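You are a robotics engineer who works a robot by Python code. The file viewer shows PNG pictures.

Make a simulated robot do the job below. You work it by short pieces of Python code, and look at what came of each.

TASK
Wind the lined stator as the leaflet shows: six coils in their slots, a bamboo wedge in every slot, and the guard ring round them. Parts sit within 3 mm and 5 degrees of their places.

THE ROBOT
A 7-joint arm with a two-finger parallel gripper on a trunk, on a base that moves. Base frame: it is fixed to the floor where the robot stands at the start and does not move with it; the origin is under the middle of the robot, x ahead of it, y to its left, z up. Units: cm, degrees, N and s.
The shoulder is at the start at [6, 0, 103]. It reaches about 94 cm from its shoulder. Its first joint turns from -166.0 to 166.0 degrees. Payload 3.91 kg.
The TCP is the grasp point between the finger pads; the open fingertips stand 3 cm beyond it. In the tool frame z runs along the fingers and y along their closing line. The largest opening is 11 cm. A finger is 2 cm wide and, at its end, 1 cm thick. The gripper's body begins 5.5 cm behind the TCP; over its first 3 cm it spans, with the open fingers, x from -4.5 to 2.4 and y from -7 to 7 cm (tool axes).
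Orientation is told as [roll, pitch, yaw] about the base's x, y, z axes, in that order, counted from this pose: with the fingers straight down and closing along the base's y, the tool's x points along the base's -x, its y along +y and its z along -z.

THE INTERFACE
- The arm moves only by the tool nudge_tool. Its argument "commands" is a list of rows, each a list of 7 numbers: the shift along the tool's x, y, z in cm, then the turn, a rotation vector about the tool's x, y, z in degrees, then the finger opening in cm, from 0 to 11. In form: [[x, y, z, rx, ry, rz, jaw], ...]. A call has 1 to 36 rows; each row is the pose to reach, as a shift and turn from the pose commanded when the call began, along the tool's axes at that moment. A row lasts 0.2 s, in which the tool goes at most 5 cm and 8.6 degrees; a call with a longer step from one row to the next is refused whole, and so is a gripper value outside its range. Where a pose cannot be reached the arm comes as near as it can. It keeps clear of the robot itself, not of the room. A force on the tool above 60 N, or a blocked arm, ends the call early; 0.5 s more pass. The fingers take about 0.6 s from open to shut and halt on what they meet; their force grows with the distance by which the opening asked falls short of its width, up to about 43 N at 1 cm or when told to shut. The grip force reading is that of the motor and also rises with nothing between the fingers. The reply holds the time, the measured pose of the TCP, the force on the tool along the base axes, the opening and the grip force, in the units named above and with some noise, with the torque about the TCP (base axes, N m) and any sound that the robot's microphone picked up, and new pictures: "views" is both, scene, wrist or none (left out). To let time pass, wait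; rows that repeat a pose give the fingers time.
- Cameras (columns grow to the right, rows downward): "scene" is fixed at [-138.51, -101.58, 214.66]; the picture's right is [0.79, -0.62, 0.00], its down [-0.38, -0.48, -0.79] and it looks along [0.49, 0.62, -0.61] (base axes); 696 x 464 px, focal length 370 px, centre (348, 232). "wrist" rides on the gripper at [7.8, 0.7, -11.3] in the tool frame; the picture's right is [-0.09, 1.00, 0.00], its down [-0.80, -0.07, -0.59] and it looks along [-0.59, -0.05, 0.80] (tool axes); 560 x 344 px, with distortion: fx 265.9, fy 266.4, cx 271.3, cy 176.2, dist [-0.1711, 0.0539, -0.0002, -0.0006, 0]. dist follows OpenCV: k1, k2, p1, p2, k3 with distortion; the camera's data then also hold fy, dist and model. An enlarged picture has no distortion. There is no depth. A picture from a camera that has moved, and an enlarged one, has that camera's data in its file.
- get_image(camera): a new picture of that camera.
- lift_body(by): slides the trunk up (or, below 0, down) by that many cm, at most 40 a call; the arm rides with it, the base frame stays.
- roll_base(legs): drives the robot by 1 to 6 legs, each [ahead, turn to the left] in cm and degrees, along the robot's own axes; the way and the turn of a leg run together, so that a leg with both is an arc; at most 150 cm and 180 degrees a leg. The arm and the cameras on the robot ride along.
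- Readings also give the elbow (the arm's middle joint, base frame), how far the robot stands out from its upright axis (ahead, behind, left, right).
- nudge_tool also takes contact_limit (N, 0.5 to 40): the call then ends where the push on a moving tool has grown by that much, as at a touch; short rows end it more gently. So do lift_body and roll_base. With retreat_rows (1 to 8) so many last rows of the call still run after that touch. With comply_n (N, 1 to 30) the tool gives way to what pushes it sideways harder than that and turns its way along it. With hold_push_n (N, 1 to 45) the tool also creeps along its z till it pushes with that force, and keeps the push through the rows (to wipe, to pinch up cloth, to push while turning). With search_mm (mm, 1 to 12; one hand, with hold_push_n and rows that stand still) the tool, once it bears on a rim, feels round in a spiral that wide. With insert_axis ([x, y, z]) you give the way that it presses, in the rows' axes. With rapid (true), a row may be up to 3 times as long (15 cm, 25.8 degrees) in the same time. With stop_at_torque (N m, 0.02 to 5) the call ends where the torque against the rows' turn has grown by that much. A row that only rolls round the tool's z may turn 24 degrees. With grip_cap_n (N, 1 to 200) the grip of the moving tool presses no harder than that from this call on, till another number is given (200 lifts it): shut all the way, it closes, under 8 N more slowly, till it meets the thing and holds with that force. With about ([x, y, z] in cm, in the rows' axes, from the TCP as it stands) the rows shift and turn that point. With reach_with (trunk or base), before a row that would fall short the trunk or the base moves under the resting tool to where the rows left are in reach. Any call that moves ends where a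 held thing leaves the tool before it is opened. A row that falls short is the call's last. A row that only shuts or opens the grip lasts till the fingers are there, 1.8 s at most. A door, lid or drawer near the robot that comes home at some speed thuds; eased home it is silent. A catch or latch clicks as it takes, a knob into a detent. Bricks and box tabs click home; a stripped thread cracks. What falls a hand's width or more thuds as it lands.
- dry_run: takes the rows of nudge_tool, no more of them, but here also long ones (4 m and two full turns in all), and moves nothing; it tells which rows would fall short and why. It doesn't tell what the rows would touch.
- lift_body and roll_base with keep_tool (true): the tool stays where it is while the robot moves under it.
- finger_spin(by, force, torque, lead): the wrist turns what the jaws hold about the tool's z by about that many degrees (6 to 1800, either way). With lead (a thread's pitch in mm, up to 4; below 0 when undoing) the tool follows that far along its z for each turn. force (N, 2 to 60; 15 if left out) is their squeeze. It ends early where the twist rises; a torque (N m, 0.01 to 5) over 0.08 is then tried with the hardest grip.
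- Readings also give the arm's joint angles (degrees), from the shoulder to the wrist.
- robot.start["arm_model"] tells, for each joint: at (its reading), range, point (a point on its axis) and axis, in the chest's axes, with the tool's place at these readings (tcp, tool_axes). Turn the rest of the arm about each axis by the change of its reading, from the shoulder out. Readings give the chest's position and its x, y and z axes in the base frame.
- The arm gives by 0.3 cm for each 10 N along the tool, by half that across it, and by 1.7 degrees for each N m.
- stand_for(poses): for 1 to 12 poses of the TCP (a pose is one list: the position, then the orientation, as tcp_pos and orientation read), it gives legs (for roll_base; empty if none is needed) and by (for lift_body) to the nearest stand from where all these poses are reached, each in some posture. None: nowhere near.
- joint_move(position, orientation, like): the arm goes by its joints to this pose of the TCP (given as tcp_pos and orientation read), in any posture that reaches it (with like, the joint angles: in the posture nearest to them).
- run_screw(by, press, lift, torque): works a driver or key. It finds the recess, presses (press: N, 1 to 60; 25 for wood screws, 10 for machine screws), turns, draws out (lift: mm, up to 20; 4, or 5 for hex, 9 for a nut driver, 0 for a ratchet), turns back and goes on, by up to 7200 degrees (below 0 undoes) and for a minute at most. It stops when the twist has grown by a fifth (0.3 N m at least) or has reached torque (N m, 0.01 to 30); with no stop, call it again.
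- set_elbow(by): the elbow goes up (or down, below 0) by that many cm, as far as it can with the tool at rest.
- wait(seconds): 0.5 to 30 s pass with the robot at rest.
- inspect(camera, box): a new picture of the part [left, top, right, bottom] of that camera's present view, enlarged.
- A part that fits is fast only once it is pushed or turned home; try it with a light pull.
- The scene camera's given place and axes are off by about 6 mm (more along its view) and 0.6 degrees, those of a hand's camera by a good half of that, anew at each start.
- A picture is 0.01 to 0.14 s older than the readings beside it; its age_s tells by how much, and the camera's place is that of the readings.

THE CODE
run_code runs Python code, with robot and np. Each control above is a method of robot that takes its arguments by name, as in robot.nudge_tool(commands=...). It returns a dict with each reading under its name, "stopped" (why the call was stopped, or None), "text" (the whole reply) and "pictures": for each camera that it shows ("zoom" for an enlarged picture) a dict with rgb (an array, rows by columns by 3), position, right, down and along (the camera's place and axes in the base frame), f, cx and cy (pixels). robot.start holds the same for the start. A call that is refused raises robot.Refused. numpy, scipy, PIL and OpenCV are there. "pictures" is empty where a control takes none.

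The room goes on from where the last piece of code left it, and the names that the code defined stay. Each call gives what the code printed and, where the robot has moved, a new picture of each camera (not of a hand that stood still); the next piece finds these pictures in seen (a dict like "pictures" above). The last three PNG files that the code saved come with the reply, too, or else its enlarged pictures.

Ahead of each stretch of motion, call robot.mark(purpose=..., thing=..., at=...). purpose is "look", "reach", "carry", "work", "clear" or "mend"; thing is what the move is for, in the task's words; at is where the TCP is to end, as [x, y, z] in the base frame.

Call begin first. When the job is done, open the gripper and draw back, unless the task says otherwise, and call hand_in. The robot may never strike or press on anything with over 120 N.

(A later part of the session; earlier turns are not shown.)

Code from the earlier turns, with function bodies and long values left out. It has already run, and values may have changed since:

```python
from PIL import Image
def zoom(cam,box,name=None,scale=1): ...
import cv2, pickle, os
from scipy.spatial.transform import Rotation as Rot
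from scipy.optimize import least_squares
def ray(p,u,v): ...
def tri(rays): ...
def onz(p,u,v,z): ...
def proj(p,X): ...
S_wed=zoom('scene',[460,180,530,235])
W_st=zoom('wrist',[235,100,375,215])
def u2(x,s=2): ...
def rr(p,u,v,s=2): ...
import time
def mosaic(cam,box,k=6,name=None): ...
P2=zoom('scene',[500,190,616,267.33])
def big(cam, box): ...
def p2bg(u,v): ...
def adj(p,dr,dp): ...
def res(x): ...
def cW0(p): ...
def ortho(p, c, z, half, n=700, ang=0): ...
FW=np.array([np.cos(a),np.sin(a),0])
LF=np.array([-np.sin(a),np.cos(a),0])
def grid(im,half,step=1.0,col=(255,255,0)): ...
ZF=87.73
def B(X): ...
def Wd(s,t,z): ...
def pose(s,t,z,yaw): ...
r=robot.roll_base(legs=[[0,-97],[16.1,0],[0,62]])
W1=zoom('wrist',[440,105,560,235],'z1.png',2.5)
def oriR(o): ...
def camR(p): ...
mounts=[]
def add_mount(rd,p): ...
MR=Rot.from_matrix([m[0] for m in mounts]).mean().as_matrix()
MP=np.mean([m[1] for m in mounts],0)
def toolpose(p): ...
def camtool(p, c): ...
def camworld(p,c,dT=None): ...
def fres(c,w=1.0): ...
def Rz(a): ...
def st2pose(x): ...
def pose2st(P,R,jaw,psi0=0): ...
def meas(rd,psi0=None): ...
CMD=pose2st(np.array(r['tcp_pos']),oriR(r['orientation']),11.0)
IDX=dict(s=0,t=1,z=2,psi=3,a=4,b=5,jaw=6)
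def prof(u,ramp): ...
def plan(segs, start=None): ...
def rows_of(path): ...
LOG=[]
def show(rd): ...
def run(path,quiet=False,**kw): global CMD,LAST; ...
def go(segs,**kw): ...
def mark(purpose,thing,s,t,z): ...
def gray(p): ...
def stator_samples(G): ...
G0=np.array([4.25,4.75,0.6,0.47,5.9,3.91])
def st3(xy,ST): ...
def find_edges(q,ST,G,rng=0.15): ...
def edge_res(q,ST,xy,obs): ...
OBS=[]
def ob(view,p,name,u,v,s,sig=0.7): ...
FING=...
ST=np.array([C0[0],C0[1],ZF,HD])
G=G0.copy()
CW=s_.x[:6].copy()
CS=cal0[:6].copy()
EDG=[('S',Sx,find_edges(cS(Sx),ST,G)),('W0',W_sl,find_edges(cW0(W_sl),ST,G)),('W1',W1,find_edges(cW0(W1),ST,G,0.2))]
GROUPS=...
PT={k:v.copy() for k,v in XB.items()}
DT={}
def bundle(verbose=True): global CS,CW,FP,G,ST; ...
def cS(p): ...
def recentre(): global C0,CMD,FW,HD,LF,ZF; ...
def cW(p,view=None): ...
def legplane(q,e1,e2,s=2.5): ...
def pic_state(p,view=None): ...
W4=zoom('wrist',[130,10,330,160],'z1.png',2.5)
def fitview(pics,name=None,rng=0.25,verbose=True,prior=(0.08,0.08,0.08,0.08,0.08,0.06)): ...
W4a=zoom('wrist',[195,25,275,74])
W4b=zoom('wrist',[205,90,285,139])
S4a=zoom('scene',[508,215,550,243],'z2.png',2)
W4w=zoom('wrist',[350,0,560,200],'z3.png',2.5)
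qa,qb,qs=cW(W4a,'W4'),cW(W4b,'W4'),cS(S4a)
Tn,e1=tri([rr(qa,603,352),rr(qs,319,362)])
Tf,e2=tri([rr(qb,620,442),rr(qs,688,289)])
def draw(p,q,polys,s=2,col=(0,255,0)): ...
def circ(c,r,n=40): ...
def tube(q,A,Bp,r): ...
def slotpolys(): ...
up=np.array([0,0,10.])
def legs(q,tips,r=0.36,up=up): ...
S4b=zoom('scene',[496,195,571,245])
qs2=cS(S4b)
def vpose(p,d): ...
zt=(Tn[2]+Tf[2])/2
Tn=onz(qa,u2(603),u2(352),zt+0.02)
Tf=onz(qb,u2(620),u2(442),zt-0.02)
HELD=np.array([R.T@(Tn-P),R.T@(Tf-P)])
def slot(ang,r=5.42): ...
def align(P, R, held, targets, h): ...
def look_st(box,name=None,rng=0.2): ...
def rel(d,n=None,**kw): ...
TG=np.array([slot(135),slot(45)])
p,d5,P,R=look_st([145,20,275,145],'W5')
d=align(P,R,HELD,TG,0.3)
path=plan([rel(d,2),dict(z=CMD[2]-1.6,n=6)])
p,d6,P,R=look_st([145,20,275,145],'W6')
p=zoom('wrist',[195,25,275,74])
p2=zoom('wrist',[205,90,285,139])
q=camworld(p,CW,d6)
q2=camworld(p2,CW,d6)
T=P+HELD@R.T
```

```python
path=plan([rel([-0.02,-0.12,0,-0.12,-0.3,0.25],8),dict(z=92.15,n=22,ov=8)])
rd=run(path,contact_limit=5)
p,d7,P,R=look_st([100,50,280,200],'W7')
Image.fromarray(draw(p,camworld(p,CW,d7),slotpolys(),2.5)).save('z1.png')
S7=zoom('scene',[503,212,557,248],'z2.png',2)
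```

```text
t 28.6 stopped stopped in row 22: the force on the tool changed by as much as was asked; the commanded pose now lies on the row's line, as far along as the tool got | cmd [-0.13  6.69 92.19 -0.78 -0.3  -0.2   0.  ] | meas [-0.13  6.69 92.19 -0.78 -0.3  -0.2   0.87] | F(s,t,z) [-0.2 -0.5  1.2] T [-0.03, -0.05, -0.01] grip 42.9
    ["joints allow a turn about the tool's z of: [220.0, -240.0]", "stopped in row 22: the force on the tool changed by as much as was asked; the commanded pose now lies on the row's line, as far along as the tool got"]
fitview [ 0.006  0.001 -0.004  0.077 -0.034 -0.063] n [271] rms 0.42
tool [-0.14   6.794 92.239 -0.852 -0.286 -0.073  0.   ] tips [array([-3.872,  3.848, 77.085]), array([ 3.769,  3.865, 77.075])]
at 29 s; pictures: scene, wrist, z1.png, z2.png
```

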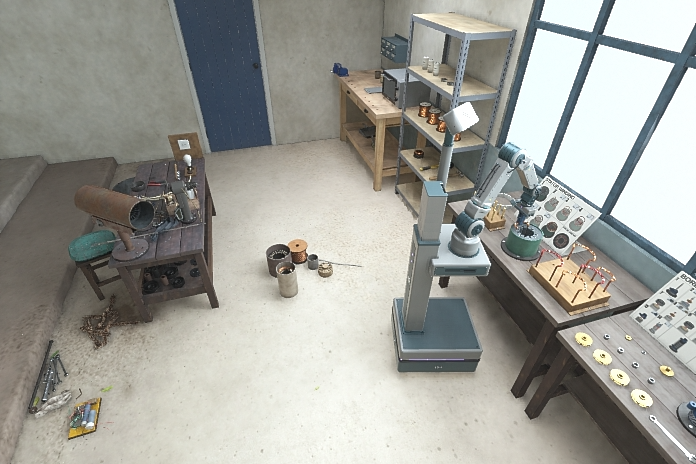

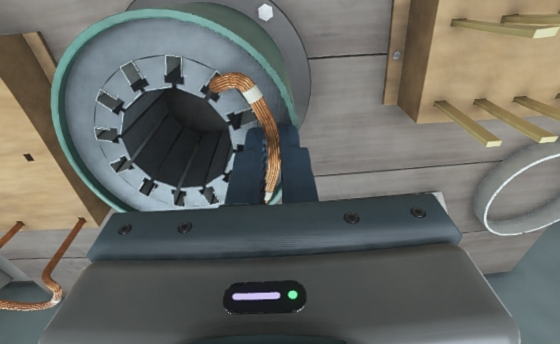

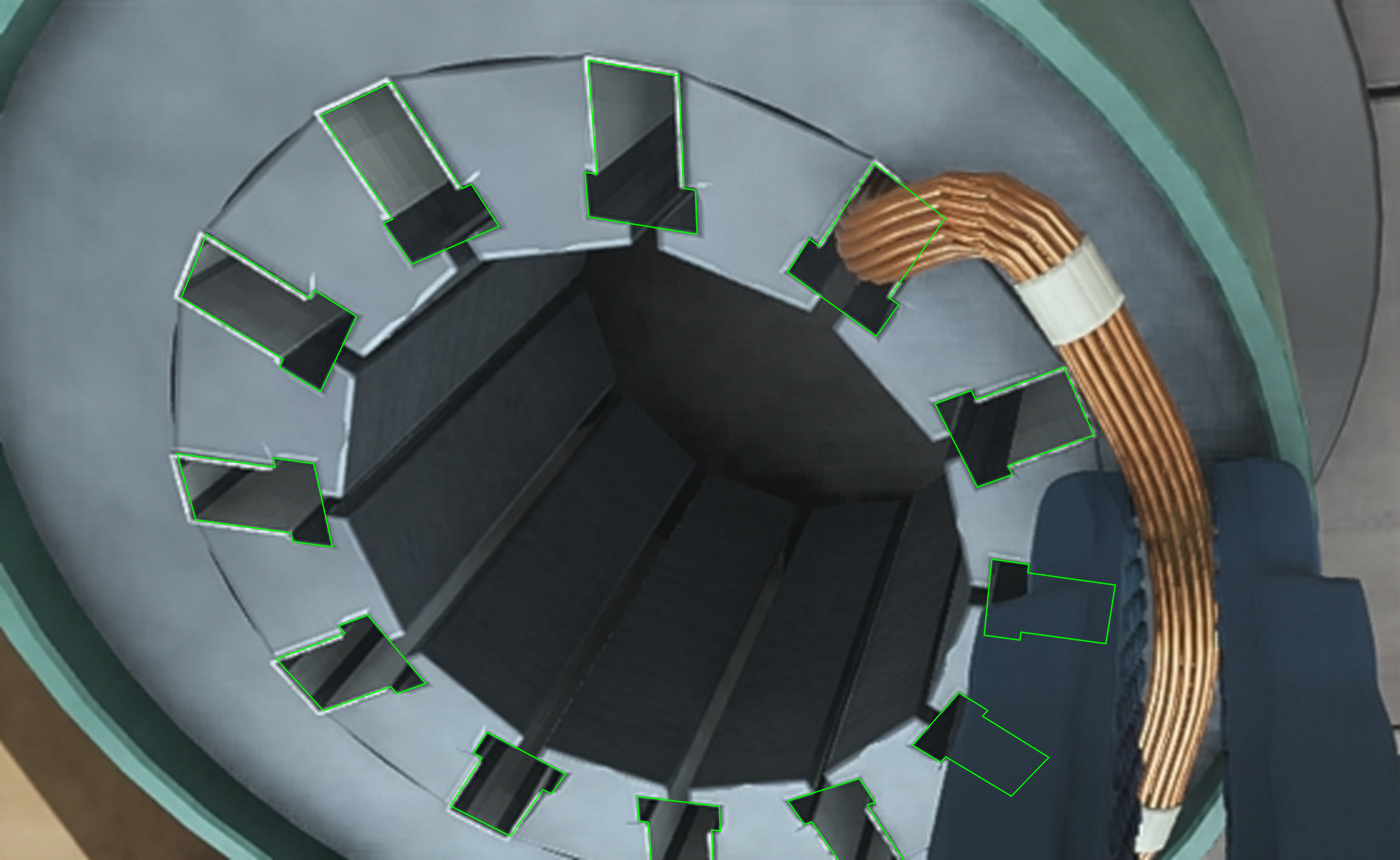

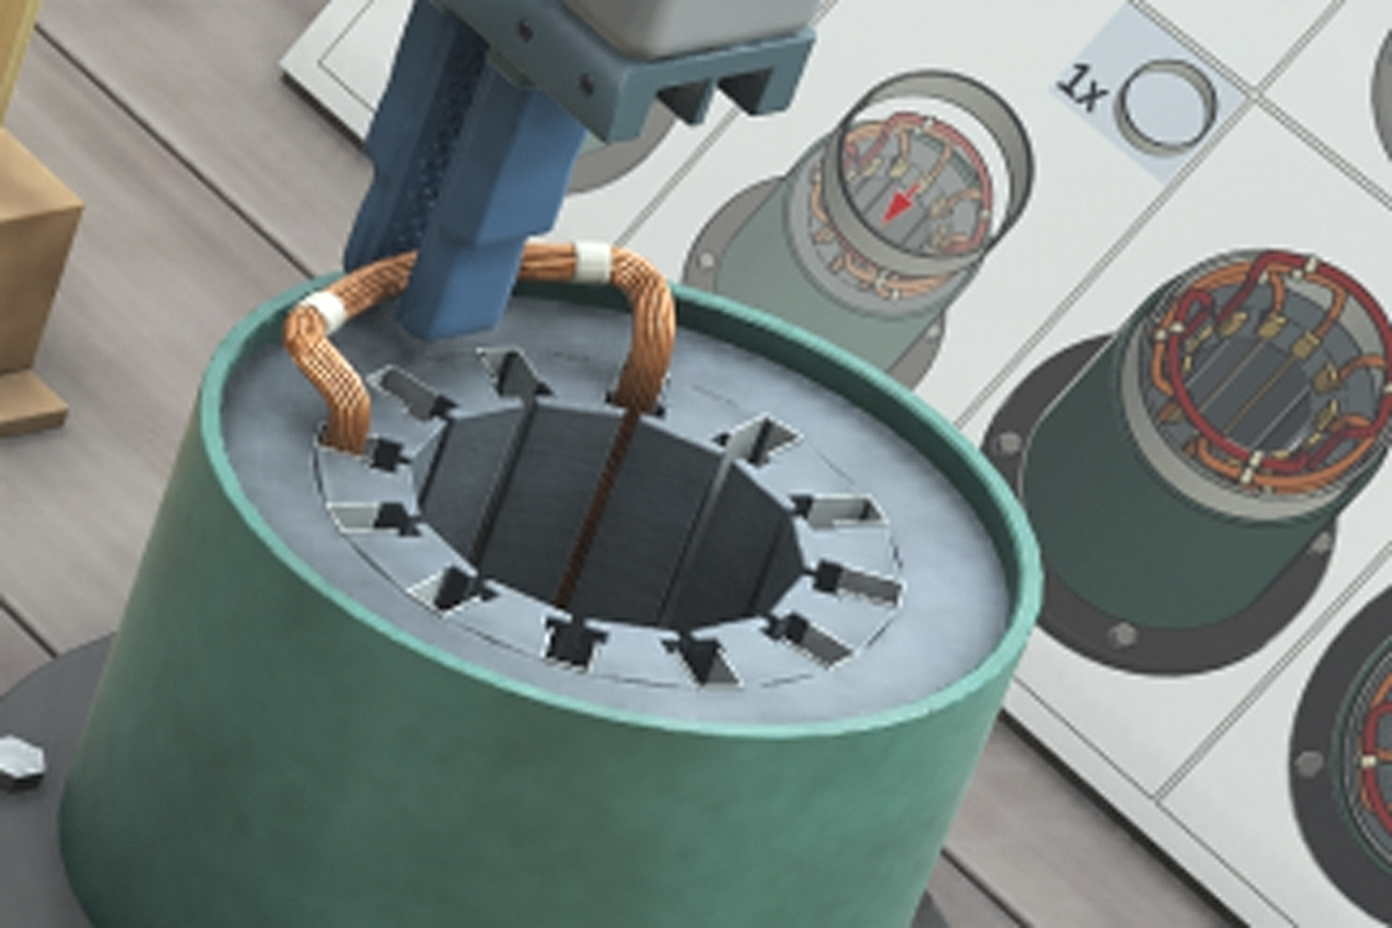

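```python
q=camworld(p,CW,d7)
for ang,(u,v) in [(255,(622,395)),(285,(700,468)),(315,(803,510)),(345,(906,498))]:
    X=slot(ang,4.0);zs=np.arange(74,80,0.02);uv=proj(q,np.c_[np.full(len(zs),X[0]),np.full(len(zs),X[1]),zs]);e=np.hypot(uv[:,0]-u2(u,2.5),uv[:,1]-u2(v,2.5));print(ang,zs[e.argmin()].round(2),e.min().round(1))
EDG.append(('W7',p,fitview([p],verbose=False)[1][0][1]))
```

```text
255 79.98 45.8
285 79.52 45.0
315 78.38 43.0
345 76.96 35.2
at 29 s; pictures: none, as the robot has not moved
```

```python
poly=np.array([slot(15+30*k,4.02) for k in range(13)]);poly[:,2]=77.05
Image.fromarray(draw(p,q,[poly],2.5)).save('z1.png')
```

```text
at 29 s; pictures: z1.png
```

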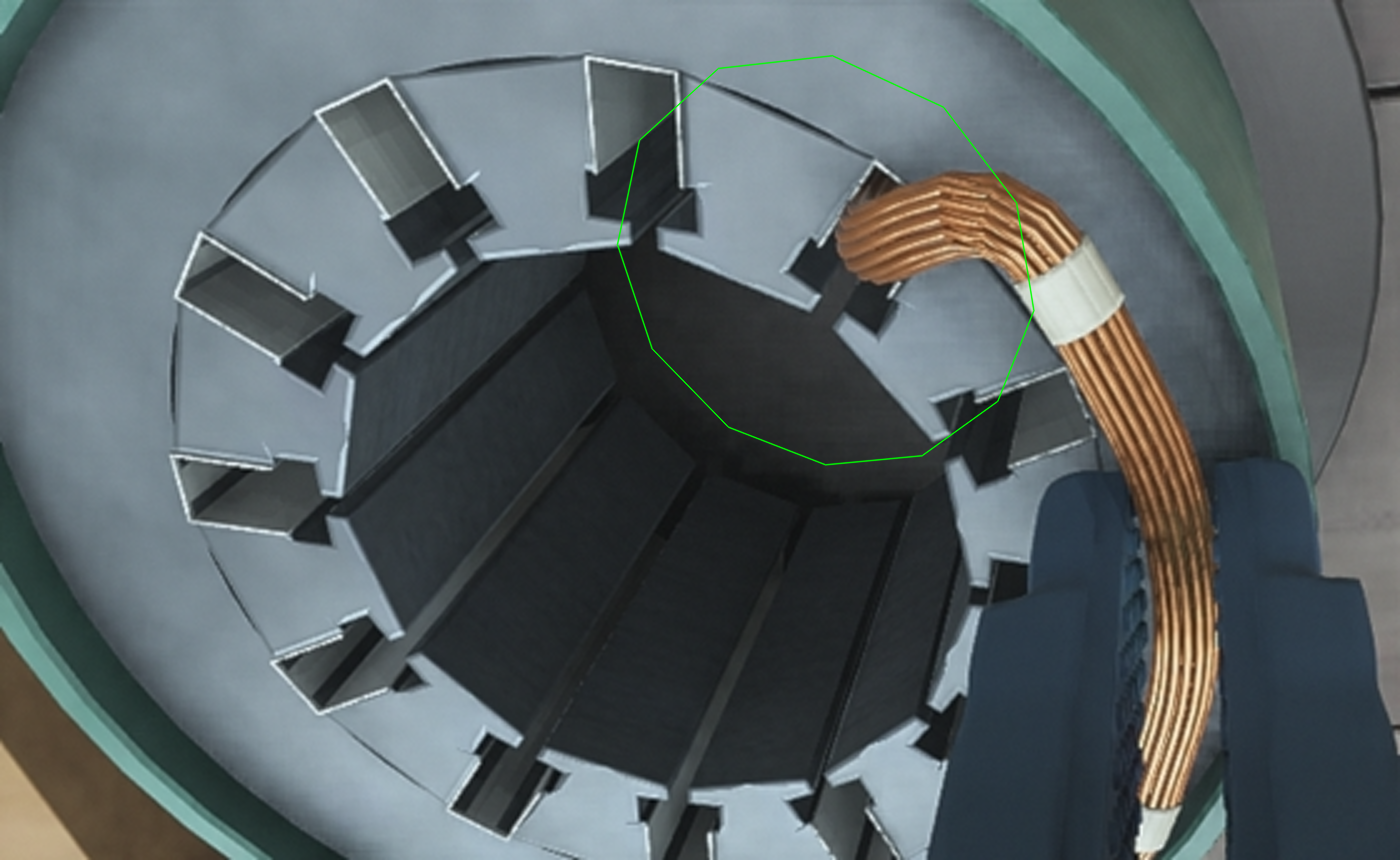

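```python
q0=cW(W_st,'W0');q1=cW(W1,'W1');q4=cW(W4,'W4')
def radius_at(q,u,v,s,z): X=B(onz(q,u2(u,s),u2(v,s),z));return round(np.hypot(X[0],X[1]),2)
for z in(76.6,76.8,77.0,77.2):
    print(z,'housing foot',[radius_at(q0,540,143,2,z),radius_at(q1,1090,169,2.5,z),radius_at(q1,664,470,2.5,z)],'plate edge',[radius_at(q0,540,74,2,z),radius_at(q1,1100,100,2.5,z),radius_at(q1,592,490,2.5,z),radius_at(q4,1081,300,2.5,z)])
for z in(88.6,88.8,89.0): print(z,'rim outer',[radius_at(q4,180,360,2.5,z),radius_at(q4,1019,460,2.5,z),radius_at(q4,660,829,2.5,z),radius_at(q0,590,345,2,z),radius_at(q1,1060,828,2.5,z)],'inner',[radius_at(q4,204,360,2.5,z),radius_at(q4,999,460,2.5,z),radius_at(q0,590,359,2,z)])
```

```text
76.6 housing foot [np.float64(8.3), np.float64(8.3), np.float64(8.17)] plate edge [np.float64(10.56), np.float64(10.59), np.float64(10.55), np.float64(10.73)]
76.8 housing foot [np.float64(8.4), np.float64(8.38), np.float64(8.29)] plate edge [np.float64(10.65), np.float64(10.69), np.float64(10.65), np.float64(10.72)]
77.0 housing foot [np.float64(8.49), np.float64(8.47), np.float64(8.41)] plate edge [np.float64(10.73), np.float64(10.79), np.float64(10.77), np.float64(10.71)]
77.2 housing foot [np.float64(8.58), np.float64(8.57), np.float64(8.53)] plate edge [np.float64(10.81), np.float64(10.89), np.float64(10.88), np.float64(10.69)]
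88.6 rim outer [np.float64(8.58), np.float64(8.52), np.float64(8.61), np.float64(8.38), np.float64(8.82)] inner [np.float64(8.11), np.float64(8.1), np.float64(7.97)]
88.8 rim outer [np.float64(8.48), np.float64(8.51), np.float64(8.49), np.float64(8.51), np.float64(8.59)] inner [np.float64(8.03), np.float64(8.1), np.float64(8.1)]
89.0 rim outer [np.float64(8.39), np.float64(8.5), np.float64(8.37), np.float64(8.63), np.float64(8.37)] inner [np.float64(7.94), np.float64(8.09), np.float64(8.23)]
at 29 s; pictures: none, as the robot has not moved
```

```python
S0=robot.start['pictures']['scene']
print('neighbour leaflet corner',B(onz(cS(S0),632,315,75.6)),B(onz(cS(S0),683,272,100)),'own leaflet',B(onz(cS(P2),u2(725),u2(792),75.8)),B(onz(cS(P2),u2(167),u2(296),75.8)))
CMD[:6]=0.5*(CMD+pose2st(P,R,0,0))[:6]
def leave_and_reach(open_w,zsafe,s,t,z,psi,jaw,thing,zpre=1.6):
    p1=plan([dict(jaw=open_w,n=2),dict(z=zsafe,n=7)])
    full=plan([dict(jaw=open_w,n=2),dict(z=zsafe,n=7),dict(s=s,t=t,psi=psi,a=0,b=0,jaw=jaw,ov=3),dict(z=z+zpre,n=7,ov=4)])
    return full
path=leave_and_reach(2.0,99,16.13,-40.08,91.65,90,3.2,'small orange coil',zpre=3.0)
print(len(path),robot.dry_run(commands=rows_of(path))['text'])
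for x in path: print(x.round(1),end=' ')
```

```text
neighbour leaflet corner [ 20.297 -56.413  75.6  ] [ 34.464 -56.403 100.   ] own leaflet [ 17.753 -11.858  75.8  ] [17.81  30.281 75.8  ]
24 every row is in reach
[-0.1  6.7 92.2 -0.8 -0.3 -0.1  1. ] [-0.1  6.7 92.2 -0.8 -0.3 -0.1  2. ] [-0.1  6.7 92.4 -0.8 -0.3 -0.1  2. ] [-0.1  6.7 93.2 -0.8 -0.3 -0.1  2. ] [-0.1  6.7 94.8 -0.8 -0.3 -0.1  2. ] [-0.1  6.7 96.5 -0.8 -0.3 -0.1  2. ] [-0.   6.4 98.  -0.2 -0.3 -0.1  2. ] [ 0.7  4.5 98.9  3.6 -0.3 -0.1  2.1] [ 1.9  0.9 99.  10.5 -0.3 -0.1  2.2] [ 3.3 -3.  99.  18.1 -0.2 -0.1  2.2] [ 4.6 -6.9 99.  25.7 -0.2 -0.1  2.4] [  6.  -10.8  99.   33.2  -0.2  -0.1   2.4] [  7.3 -14.7  99.   40.8  -0.2  -0.1   2.6] [  8.7 -18.6  99.   48.4  -0.1  -0.1   2.7] [ 10.  -22.5  99.   55.9  -0.1  -0.1   2.8] [ 11.4 -26.4  99.   63.5  -0.1  -0.    2.8] [ 12.7 -30.3  99.   71.1  -0.1  -0.    3. ] [ 14.1 -34.2  98.9  78.6  -0.   -0.    3.1] [ 15.3 -37.8  98.4  85.6  -0.   -0.    3.1] [ 16.  -39.7  97.4  89.3  -0.   -0.    3.2] [ 16.1 -40.1  96.3  90.    0.    0.    3.2] [ 16.1 -40.1  95.3  90.    0.    0.    3.2] [ 16.1 -40.1  94.7  90.    0.    0.    3.2] [ 16.1 -40.1  94.6  90.    0.    0.    3.2]
at 29 s; pictures: scene, wrist
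```

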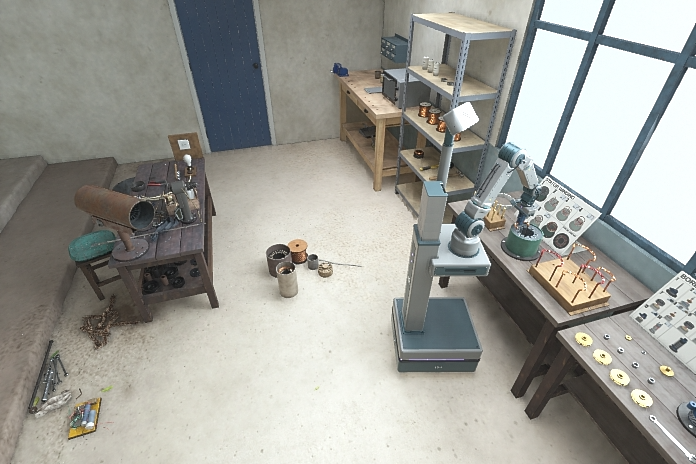

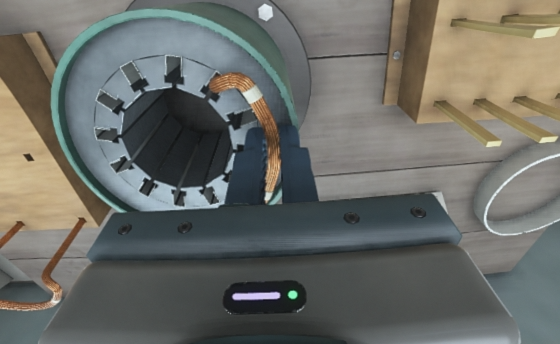

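```python
def grip(w,**kw):
    x=CMD.copy();x[6]=w;return run(x[None],**kw)
def release_rows(w):
    x=CMD.copy();x[6]=w;return x
mark('clear','small orange coil (left)',0,6.9,99)
grip(2.0,quiet=True)
mark('reach','second small orange coil',16.13,-40.08,91.65)
path=plan([dict(z=99,n=6),dict(s=16.13,t=-40.08,psi=90,a=0,b=0,jaw=3.2,ov=3),dict(z=94.2,n=7,ov=4)])
rd=run(path,views='wrist');add_mount(rd,rd['pictures']['wrist']);print(mounts[-1][1],pic_state(rd['pictures']['wrist']),rd['joint angles'],rd['chest position'])
W8=zoom('wrist',[190,0,500,200])
def holepolys(names): return [np.array([PT[n]+a*FW*.48+b*LF*.48 for a,b in[(1,1),(1,-1),(-1,-1),(-1,1),(1,1)]]) for n in names]
HN=['h%d'%i for i in range(1,13)]
Image.fromarray(draw(W8,cW(W8),holepolys(HN),2.5)).save('z1.png')
S8=zoom('scene',[503,212,557,248],'z2.png',2)
```

```text
t 33.8 stopped None | cmd [ 16.13 -40.08  94.2   90.     0.     0.     3.2 ] | meas [ 15.99 -39.95  94.21  89.62  -0.1    0.     3.18] | F(s,t,z) [-0.3 -0.3  0.9] T [0.02, 0.01, -0.04] grip 0.0
    ["joints allow a turn about the tool's z of: [320.0, -60.0]"]
[  8.067   0.789 -11.189] [ 15.809 -40.303  94.189  89.653   0.094   0.121   3.2  ] [24.1, 56.2, 12.3, 51.0, -10.6, 73.6, -120.0] [-2.47, -15.8, 103.08]
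at 34 s; pictures: scene, wrist, z1.png, z2.png
```

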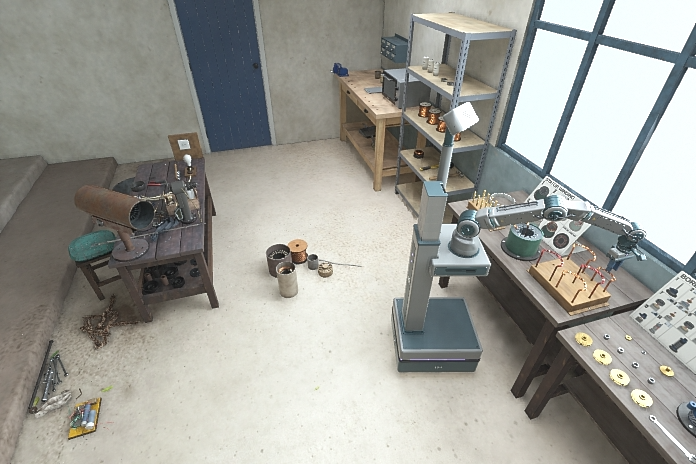

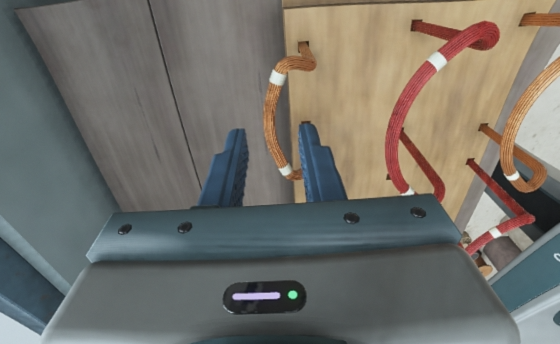

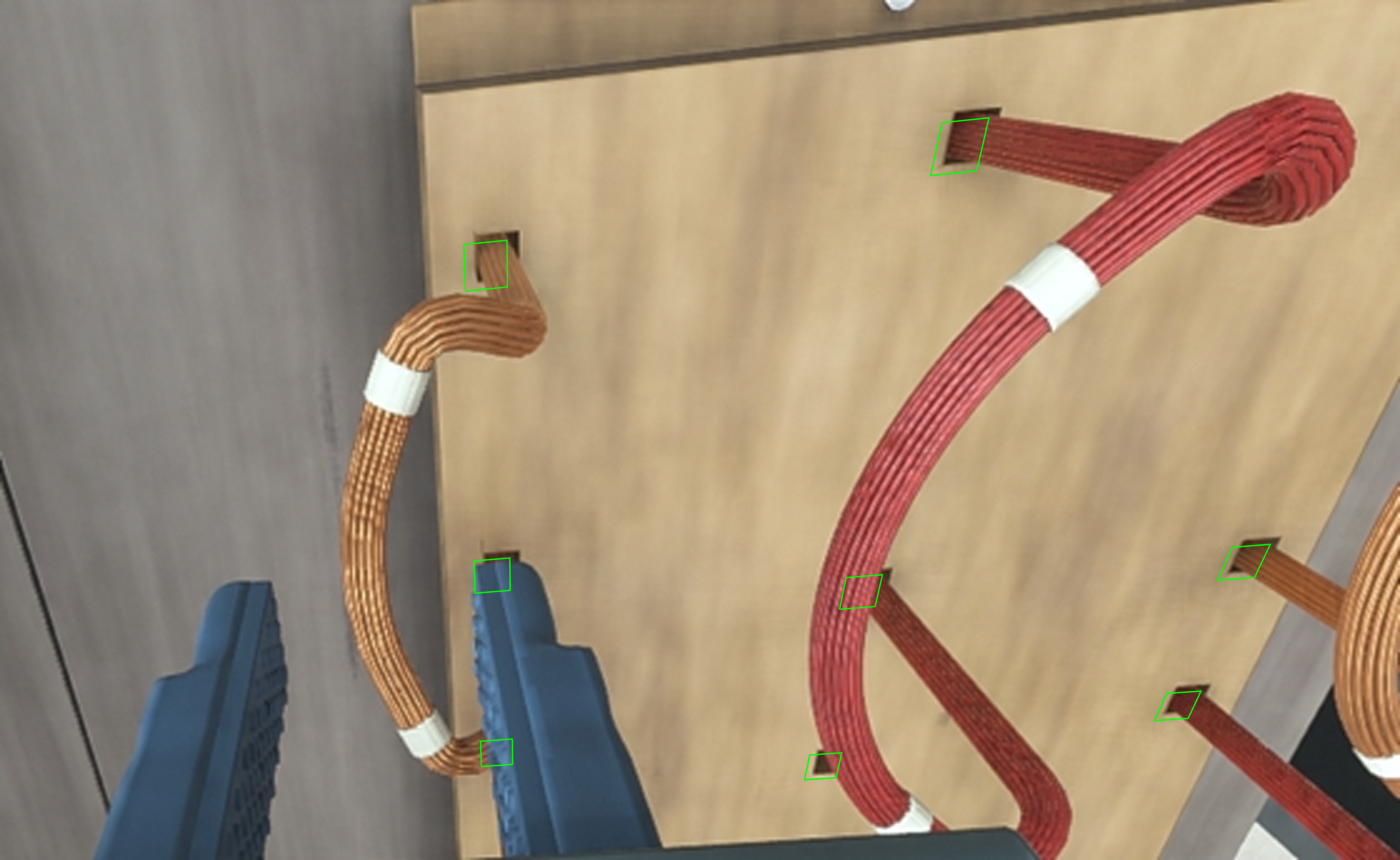

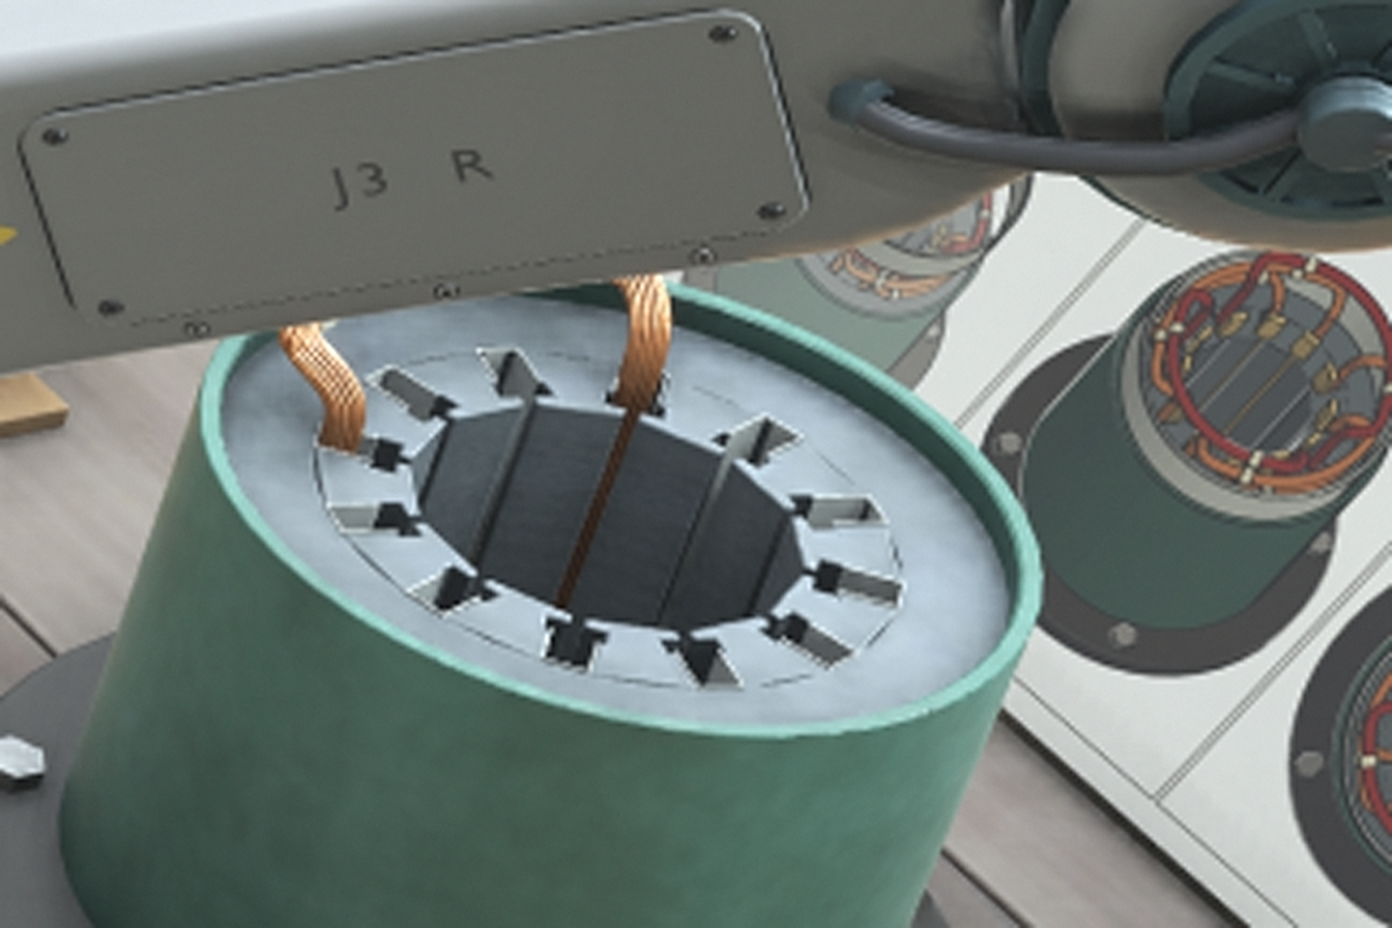

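```python
for k,u,v in [('c_c3',422,93),('h9',498,256),('h10',501.5,567),('h5',972,137),('h2',1254,555),('h3',1186,700)]: ob('W8',W8,k,u,v,2.5,0.8)
for k,u,v in [('w6',774,93),('w5',962,72),('w4',1155,52),('w3',1352,31),('w12',701,398),('w11',860,383),('w10',1021,369),('w9',1186,354),('w8',1354,340),('b2',114,78),('wsc',486,201)]: ob('W4',W4w,k,u,v,2.5,0.8)
for k,u,v in [('w5',622,445),('w6',691,509),('w9',655,294),('w10',722,353),('w11',790,415),('w12',860,477),('wsc',736,818)]: ob('S',S_wed,k,u,v,2,0.7)
GROUPS[2]=['w%d'%i for i in range(1,13) ]
# readings of the tool pose that go with each view
READ={'W0':robot.start,'W1':r,'W2':LOG[0][1],'W3':LOG[1][1],'W4':LOG[2][1],'W7':LOG[5][1],'W8':LOG[-1][1]}
for k,v in READ.items(): print(k,v['tcp_pos'],end=' ')
def rotv(v): return cv2.Rodrigues(np.radians(np.asarray(v,float)))[0]
def bundle():
    global ST,G,CW,CS,FP
    names=sorted({o[2] for o in OBS});views=sorted(({o[0] for o in OBS}|{e[0] for e in EDG})-{'S'})
    for n in names:
        if n not in PT: PT[n]=tri([ray(cS(o[1]) if o[0]=='S' else camworld(o[1],CW),o[3],o[4]) for o in OBS if o[2]==n])[0]
    ni={n:i for i,n in enumerate(names)};nv=len(views)
    TP={}
    for v,p in [(o[0],o[1]) for o in OBS]+[(e[0],e[1]) for e in EDG]:
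        if v not in TP: TP[v]=(np.array(p['position']),camR(p)) if v=='S' else toolpose(p)
    grp={}
    for v,p,n,u,w,sg in OBS: grp.setdefault(v,[]).append((ni[n],(u-p['cx'])/p['f'],(w-p['cy'])/p['f'],p['f']/sg))
    grp={v:np.array(a) for v,a in grp.items()}
    Jg=np.array([(stator_samples(G0+0.01*np.eye(6)[i])[2]-stator_samples(G0)[2])/0.01 for i in range(6)]);xy0=stator_samples(G0)[2]
    gi=[[ni[k] for k in g] for g in GROUPS]
    RD={v:(np.array(READ[v]['tcp_pos']),oriR(READ[v]['orientation'])) for v in views if v in READ}
    x0=np.r_[CW,CS,ST,G,FP,np.concatenate([DT.get(v,np.zeros(6)) for v in views]),np.concatenate([PT[n] for n in names])]
    def f(x):
        cw,cs,st,g,fp=x[:6],x[6:12],x[12:16],x[16:22],x[22:25];dt=dict(zip(views,x[25:25+6*nv].reshape(-1,6)));X=x[25+6*nv:].reshape(-1,3)
        Rm=rotv(cw[:3])@MR;Pm=MP+cw[3:];cam={'S':(TP['S'][0]+cs[3:],rotv(cs[:3])@TP['S'][1])}
        r=[cw/0.35,cs/0.6,(g-G0)/0.1,(fp-[0.97,0.07,3.0])/[0.05,0.04,0.1]]
        for v in views:
            P=TP[v][0]+dt[v][3:];R=rotv(dt[v][:3])@TP[v][1];cam[v]=(P+R@Pm,R@Rm);r.append(dt[v]/[0.06,0.06,0.06,0.1,0.1,0.07])
            if v in RD: r+=[(P-RD[v][0])/0.06,np.degrees(cv2.Rodrigues(R@RD[v][1].T)[0].ravel())/0.08]
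        for v,a in grp.items():
            Y=(X[a[:,0].astype(int)]-cam[v][0])@cam[v][1];r.append(((Y[:,:2]/Y[:,2:]-a[:,1:3])*a[:,3:]).ravel())
        xy=xy0+np.tensordot(g-G0,Jg,1)
        for v,p,o in EDG:
            Y=(st3(xy[o[:,0].astype(int)],st)-cam[v][0])@cam[v][1];uv=Y[:,:2]/Y[:,2:]*p['f']+[p['cx'],p['cy']]
            e=((uv-o[:,1:3])*o[:,3:5]).sum(1)/(max(1,p['f']/1000) if v!='S' else 1);r.append(np.sign(e)*np.sqrt(np.log1p(e*e*4)/4))
        for i in gi: z=X[i,2];r.append((z-z.mean())/0.02)
        for p,u,w,s,(a,b,wd) in FING:
            Y=(np.array([a*fp[0],b*(wd/2+fp[1]),fp[2]])-Pm)@Rm;r.append((Y[:2]/Y[2]*p['f']+[p['cx'],p['cy']]-[u2(u,s),u2(w,s)])/(2.0*p['f']/1000))
        return np.concatenate(r)
    so=least_squares(f,x0,method='lm',max_nfev=4000);x=so.x
    CW,CS,ST,G,FP=x[:6],x[6:12],x[12:16],x[16:22],x[22:25]
    DT.update(zip(views,x[25:25+6*nv].reshape(-1,6)));PT.update(zip(names,x[25+6*nv:].reshape(-1,3)))
    sd=np.sqrt(np.diag(np.linalg.inv(so.jac.T@so.jac)))
    print('cost',so.cost,'n',len(so.fun));print('CW',CW,sd[:6]);print('CS',CS);print('ST',ST,sd[12:16]);print('G',G,'FP',FP)
    for v in views: print(v,DT[v],'vs reading',(TP[v][0]+DT[v][3:]-RD[v][0]) if v in RD else '')
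t0=time.time();bundle();print(time.time()-t0)
recentre()
for k in sorted(PT): print(k,B(PT[k]).round(2),end='; ')
print('\n',pic_state(W8,'W8'),CMD)
```

```text
W0 [18.79, -36.57, 109.37] W1 [-9.43, -56.4, 109.34] W2 [37.15, -58.32, 98.6] W3 [36.65, -58.25, 91.56] W4 [42.39, -26.3, 105.33] W7 [42.2, -26.57, 92.19] W8 [40.52, -75.88, 94.21] cost 114.47748769828745 n 1568
CW [ 0.202  0.371 -0.177  0.291  0.046 -0.563] [0.044 0.06  0.054 0.038 0.02  0.108]
CS [-0.146  0.002  0.407  0.236  0.655 -0.032]
ST [ 39.87  -32.862  88.077 -20.997] [0.036 0.029 0.113 0.063]
G [4.247 4.749 0.604 0.466 5.943 3.908] FP [0.972 0.066 3.046]
W0 [ 0.02  -0.008  0.041  0.031  0.026 -0.008] vs reading [ 0.063 -0.045 -0.012]
W1 [ 0.005  0.011 -0.02  -0.017 -0.061 -0.016] vs reading [ 0.001  0.014 -0.012]
W2 [-0.032 -0.006  0.039 -0.095  0.059  0.029] vs reading [0.016 0.016 0.015]
W3 [ 0.019 -0.064 -0.019 -0.046 -0.016 -0.083] vs reading [-0.009 -0.073  0.066]
W4 [-0.044 -0.049 -0.033  0.055 -0.084  0.014] vs reading [-0.05   0.087 -0.005]
W7 [-0.01  -0.046  0.016  0.036 -0.071 -0.069] vs reading [-0.011  0.066  0.044]
W8 [ 0.064  0.049 -0.001  0.218  0.184  0.013] vs reading [-0.077 -0.086 -0.007]
10.177911758422852
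b1 [-6.93 -6.89 77.51]; b2 [-6.88  6.86 77.51]; b3 [ 6.82 -6.83 77.51]; c_c1 [ -8.54 -46.91  81.36]; c_c2 [ -8.5  -18.01  81.36]; c_c3 [ 14.42 -46.99  81.36]; c_c4 [ 14.56 -18.03  81.11]; c_f1 [ -8.52 -16.43  76.21]; h1 [ -7.   -45.19  81.37]; h10 [ 12.98 -36.21  81.37]; h11 [ 13.01 -30.24  81.37]; h12 [ 13.01 -19.79  81.37]; h2 [ -7.01 -34.79  81.37]; h3 [ -6.99 -30.2   81.37]; h4 [ -6.99 -19.78  81.37]; h5 [  2.97 -45.2   81.37]; h6 [  3.01 -34.81  81.37]; h7 [  3.   -28.85  81.37]; h8 [  2.98 -21.19  81.37]; h9 [ 12.96 -43.83  81.37]; screw [  3.01 -17.19  76.58]; t1 [ -3.26 -44.73  90.54]; t10 [ 15.21 -36.62  89.55]; t11 [ 16.73 -29.73  90.54]; t12 [ 16.83 -20.26  90.45]; t2 [ -3.22 -35.24  90.53]; t3 [ -3.41 -29.5   91.86]; t4 [ -3.35 -20.45  91.71]; t5 [  6.57 -44.45  91.88]; t6 [  6.62 -35.52  91.88]; t7 [  5.4  -28.46  89.44]; t8 [  5.42 -21.51  89.28]; t9 [ 15.23 -43.42  89.56]; w1 [-5.54 43.47 89.07]; w10 [ 1.47 30.87 89.07]; w11 [ 1.45 26.67 89.07]; w12 [ 1.47 22.49 89.07]; w2 [-5.53 39.29 89.07]; w3 [-5.54 35.11 89.07]; w4 [-5.54 30.89 89.07]; w5 [-5.55 26.67 89.07]; w6 [-5.53 22.47 89.07]; w7 [ 1.48 43.48 89.07]; w8 [ 1.5  39.27 89.07]; w9 [ 1.45 35.07 89.07]; wc [-7.45 45.56 81.25]; wsc [-2.   19.69 76.58]; 
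 [ 15.98  -40.036  94.203  89.63    0.025   0.079   3.2  ] [ 16.164 -40.063  94.2    89.978   0.      0.      3.2  ]
at 34 s; pictures: none, as the robot has not moved
```

```python
CMD[:6]=pic_state(W8,'W8')[:6]
mark('reach','second small orange coil',16.04,-40.02,91.73)
run(plan([dict(s=16.04,t=-40.02,psi=90,a=0,b=0,n=3),dict(z=91.73,n=4,ov=3)]),quiet=True)
rd=grip(0)
assert 0.75<rd['width']<1.0
mark('carry','second small orange coil (right)',0,-6.9,92.3)
path=plan([dict(z=98,v=1.6,n=7),dict(z=108.5,n=7,ov=3),dict(s=0,t=-6.87,psi=0,ov=2),dict(z=104.3,n=7,ov=4)])
print(robot.dry_run(commands=rows_of(path))['text'],len(path))
rd=run(path)
BOXR=[275,15,405,140]
W9=zoom('wrist',BOXR,'z1.png',2.5);d9,E9=fitview([W9],'W9');print(pic_state(W9,'W9'))
S9=zoom('scene',[508,215,550,243],'z2.png',2)
```

```text
t 35.6 stopped None | cmd [ 16.04 -40.02  91.73  90.     0.     0.     0.  ] | meas [ 16.12 -40.12  91.73  89.8   -0.4   -0.2    0.87] | F(s,t,z) [-0.4  0.5  2.6] T [0.04, -0.02, -0.27] grip 42.7
    ['mean force: [-0.19, 0.07, 0.44]', "joints allow a turn about the tool's z of: [320.0, -60.0]"]
every row is in reach 27
t 41.3 stopped None | cmd [  0.    -6.87 104.3    0.     0.     0.     0.  ] | meas [  0.09  -7.02 104.24   0.4   -0.1    0.3    0.89] | F(s,t,z) [-0.2 -0.2 -1.4] T [-0.03, 0.01, -0.03] grip 43.1
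    ["joints allow a turn about the tool's z of: [180.0, -170.0]"]
fitview [ 0.039 -0.049  0.013  0.101  0.058  0.078] n [274] rms 0.25
[  0.024  -6.957 104.377   0.33   -0.001   0.382   0.   ]
at 41 s; pictures: scene, wrist, z1.png, z2.png
```

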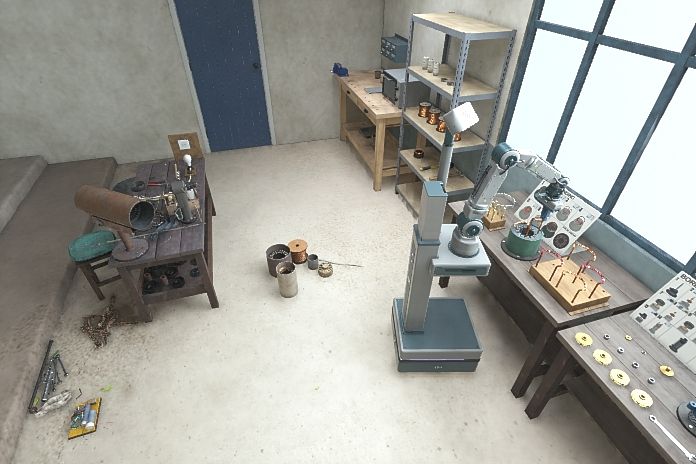

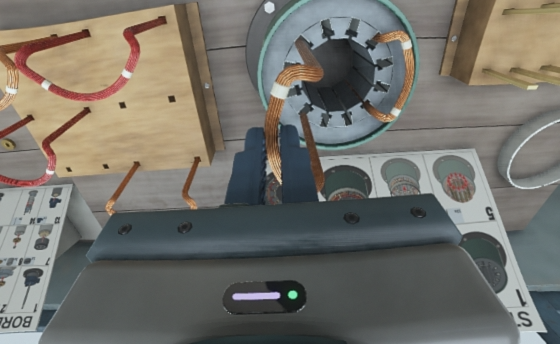

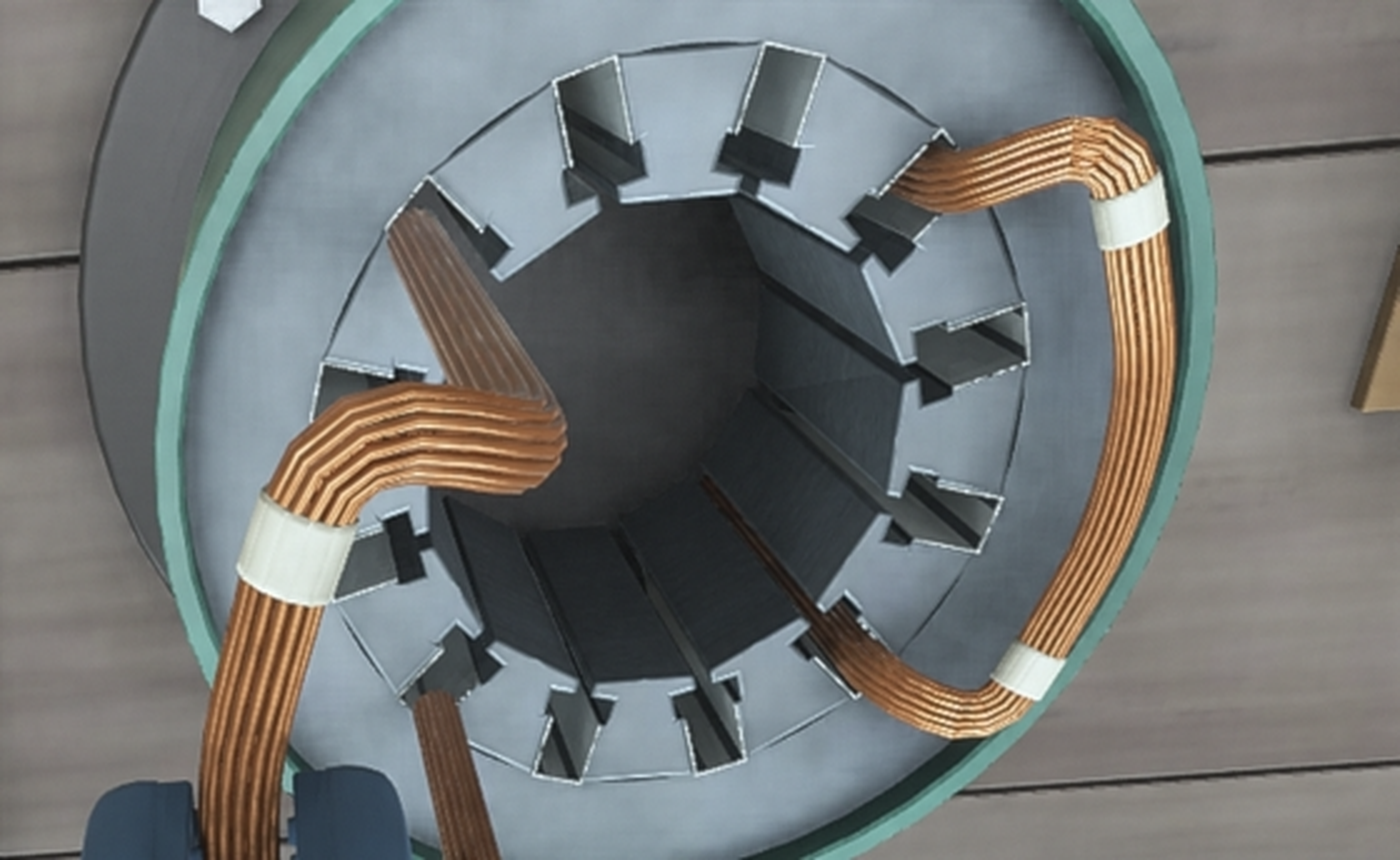

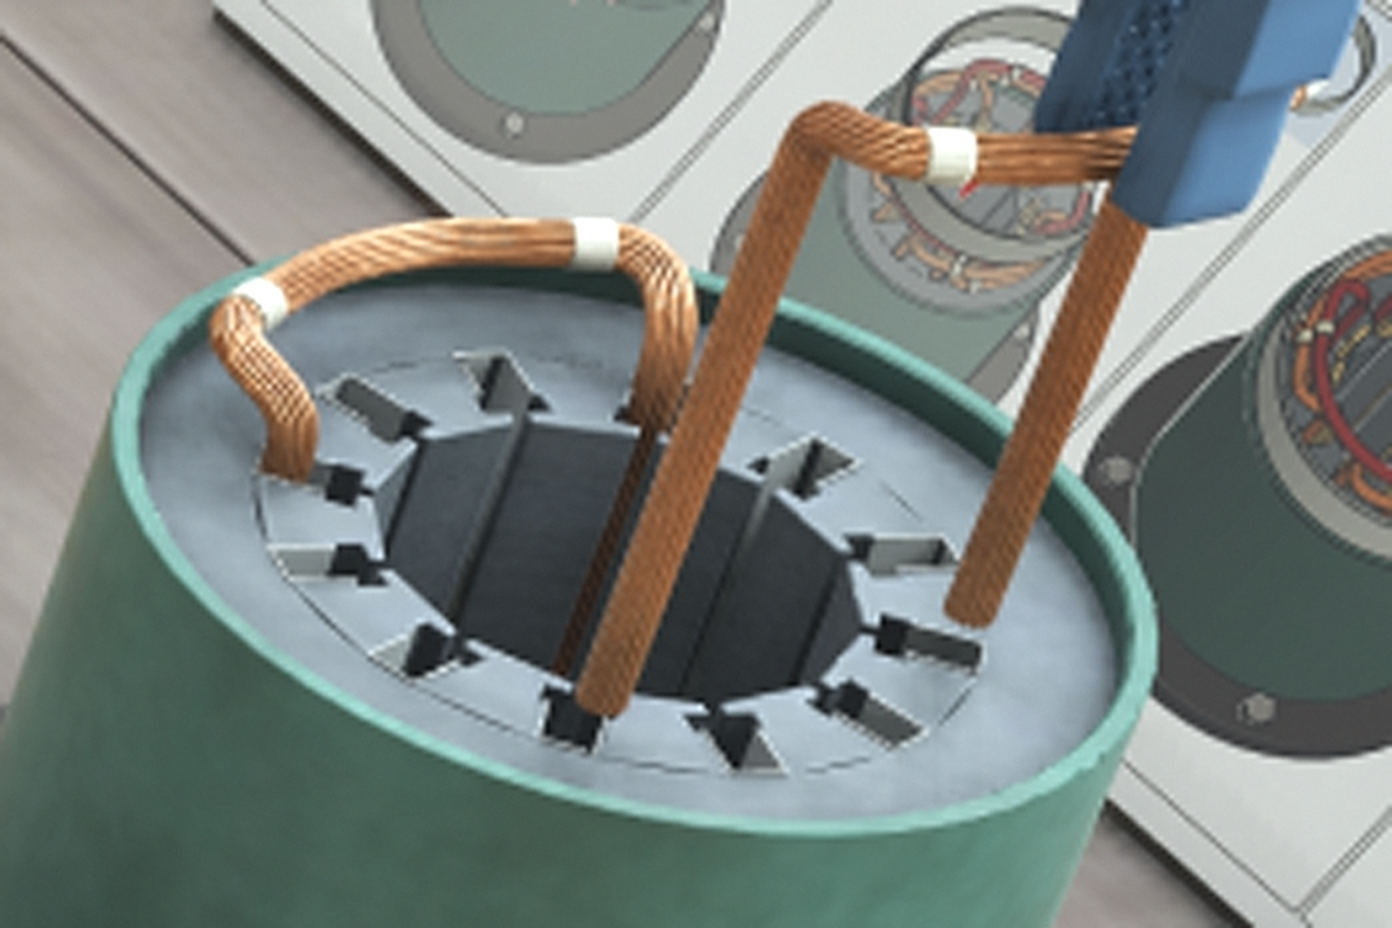

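```python
def tipzoom(X,half=22):
    p=robot.get_image(camera='wrist')['pictures']['wrist'];u,v=proj(cW(p),X)[0]
    l,t=int(round(u-40)),int(round(max(v-24,0)));return zoom('wrist',[l,t,l+80,t+49])
def tips_view(guess,d,S,uvS,s=2):
    ps=[tipzoom(X) for X in guess];ims=[];T=[]
    for p,X,uv in zip(ps,guess,uvS):
        q=camworld(p,CW,d);ims.append(draw(p,q,[circ(X,.4)]+tube(q,X,X+up,.4)))
    Image.fromarray(np.vstack(ims)).save('z1.png');return ps
qs=cS(S9);P,R=vpose(W9,d9)
g=[onz(qs,u2(600),u2(698),P[2]-15.15),onz(qs,u2(969),u2(610),P[2]-15.15)];print([B(x) for x in g])
ps=tips_view(g,d9,S9,[0,0])
for p_,X in zip(ps,g): print((proj(camworld(p_,CW,d9),X)+.5)*2-.5)
```

```text
[array([-4.024, -4.323, 89.227]), array([ 3.62 , -4.067, 89.227])]
[[538.823 341.513]]
[[535.348 334.995]]
at 41 s; pictures: z1.png
```

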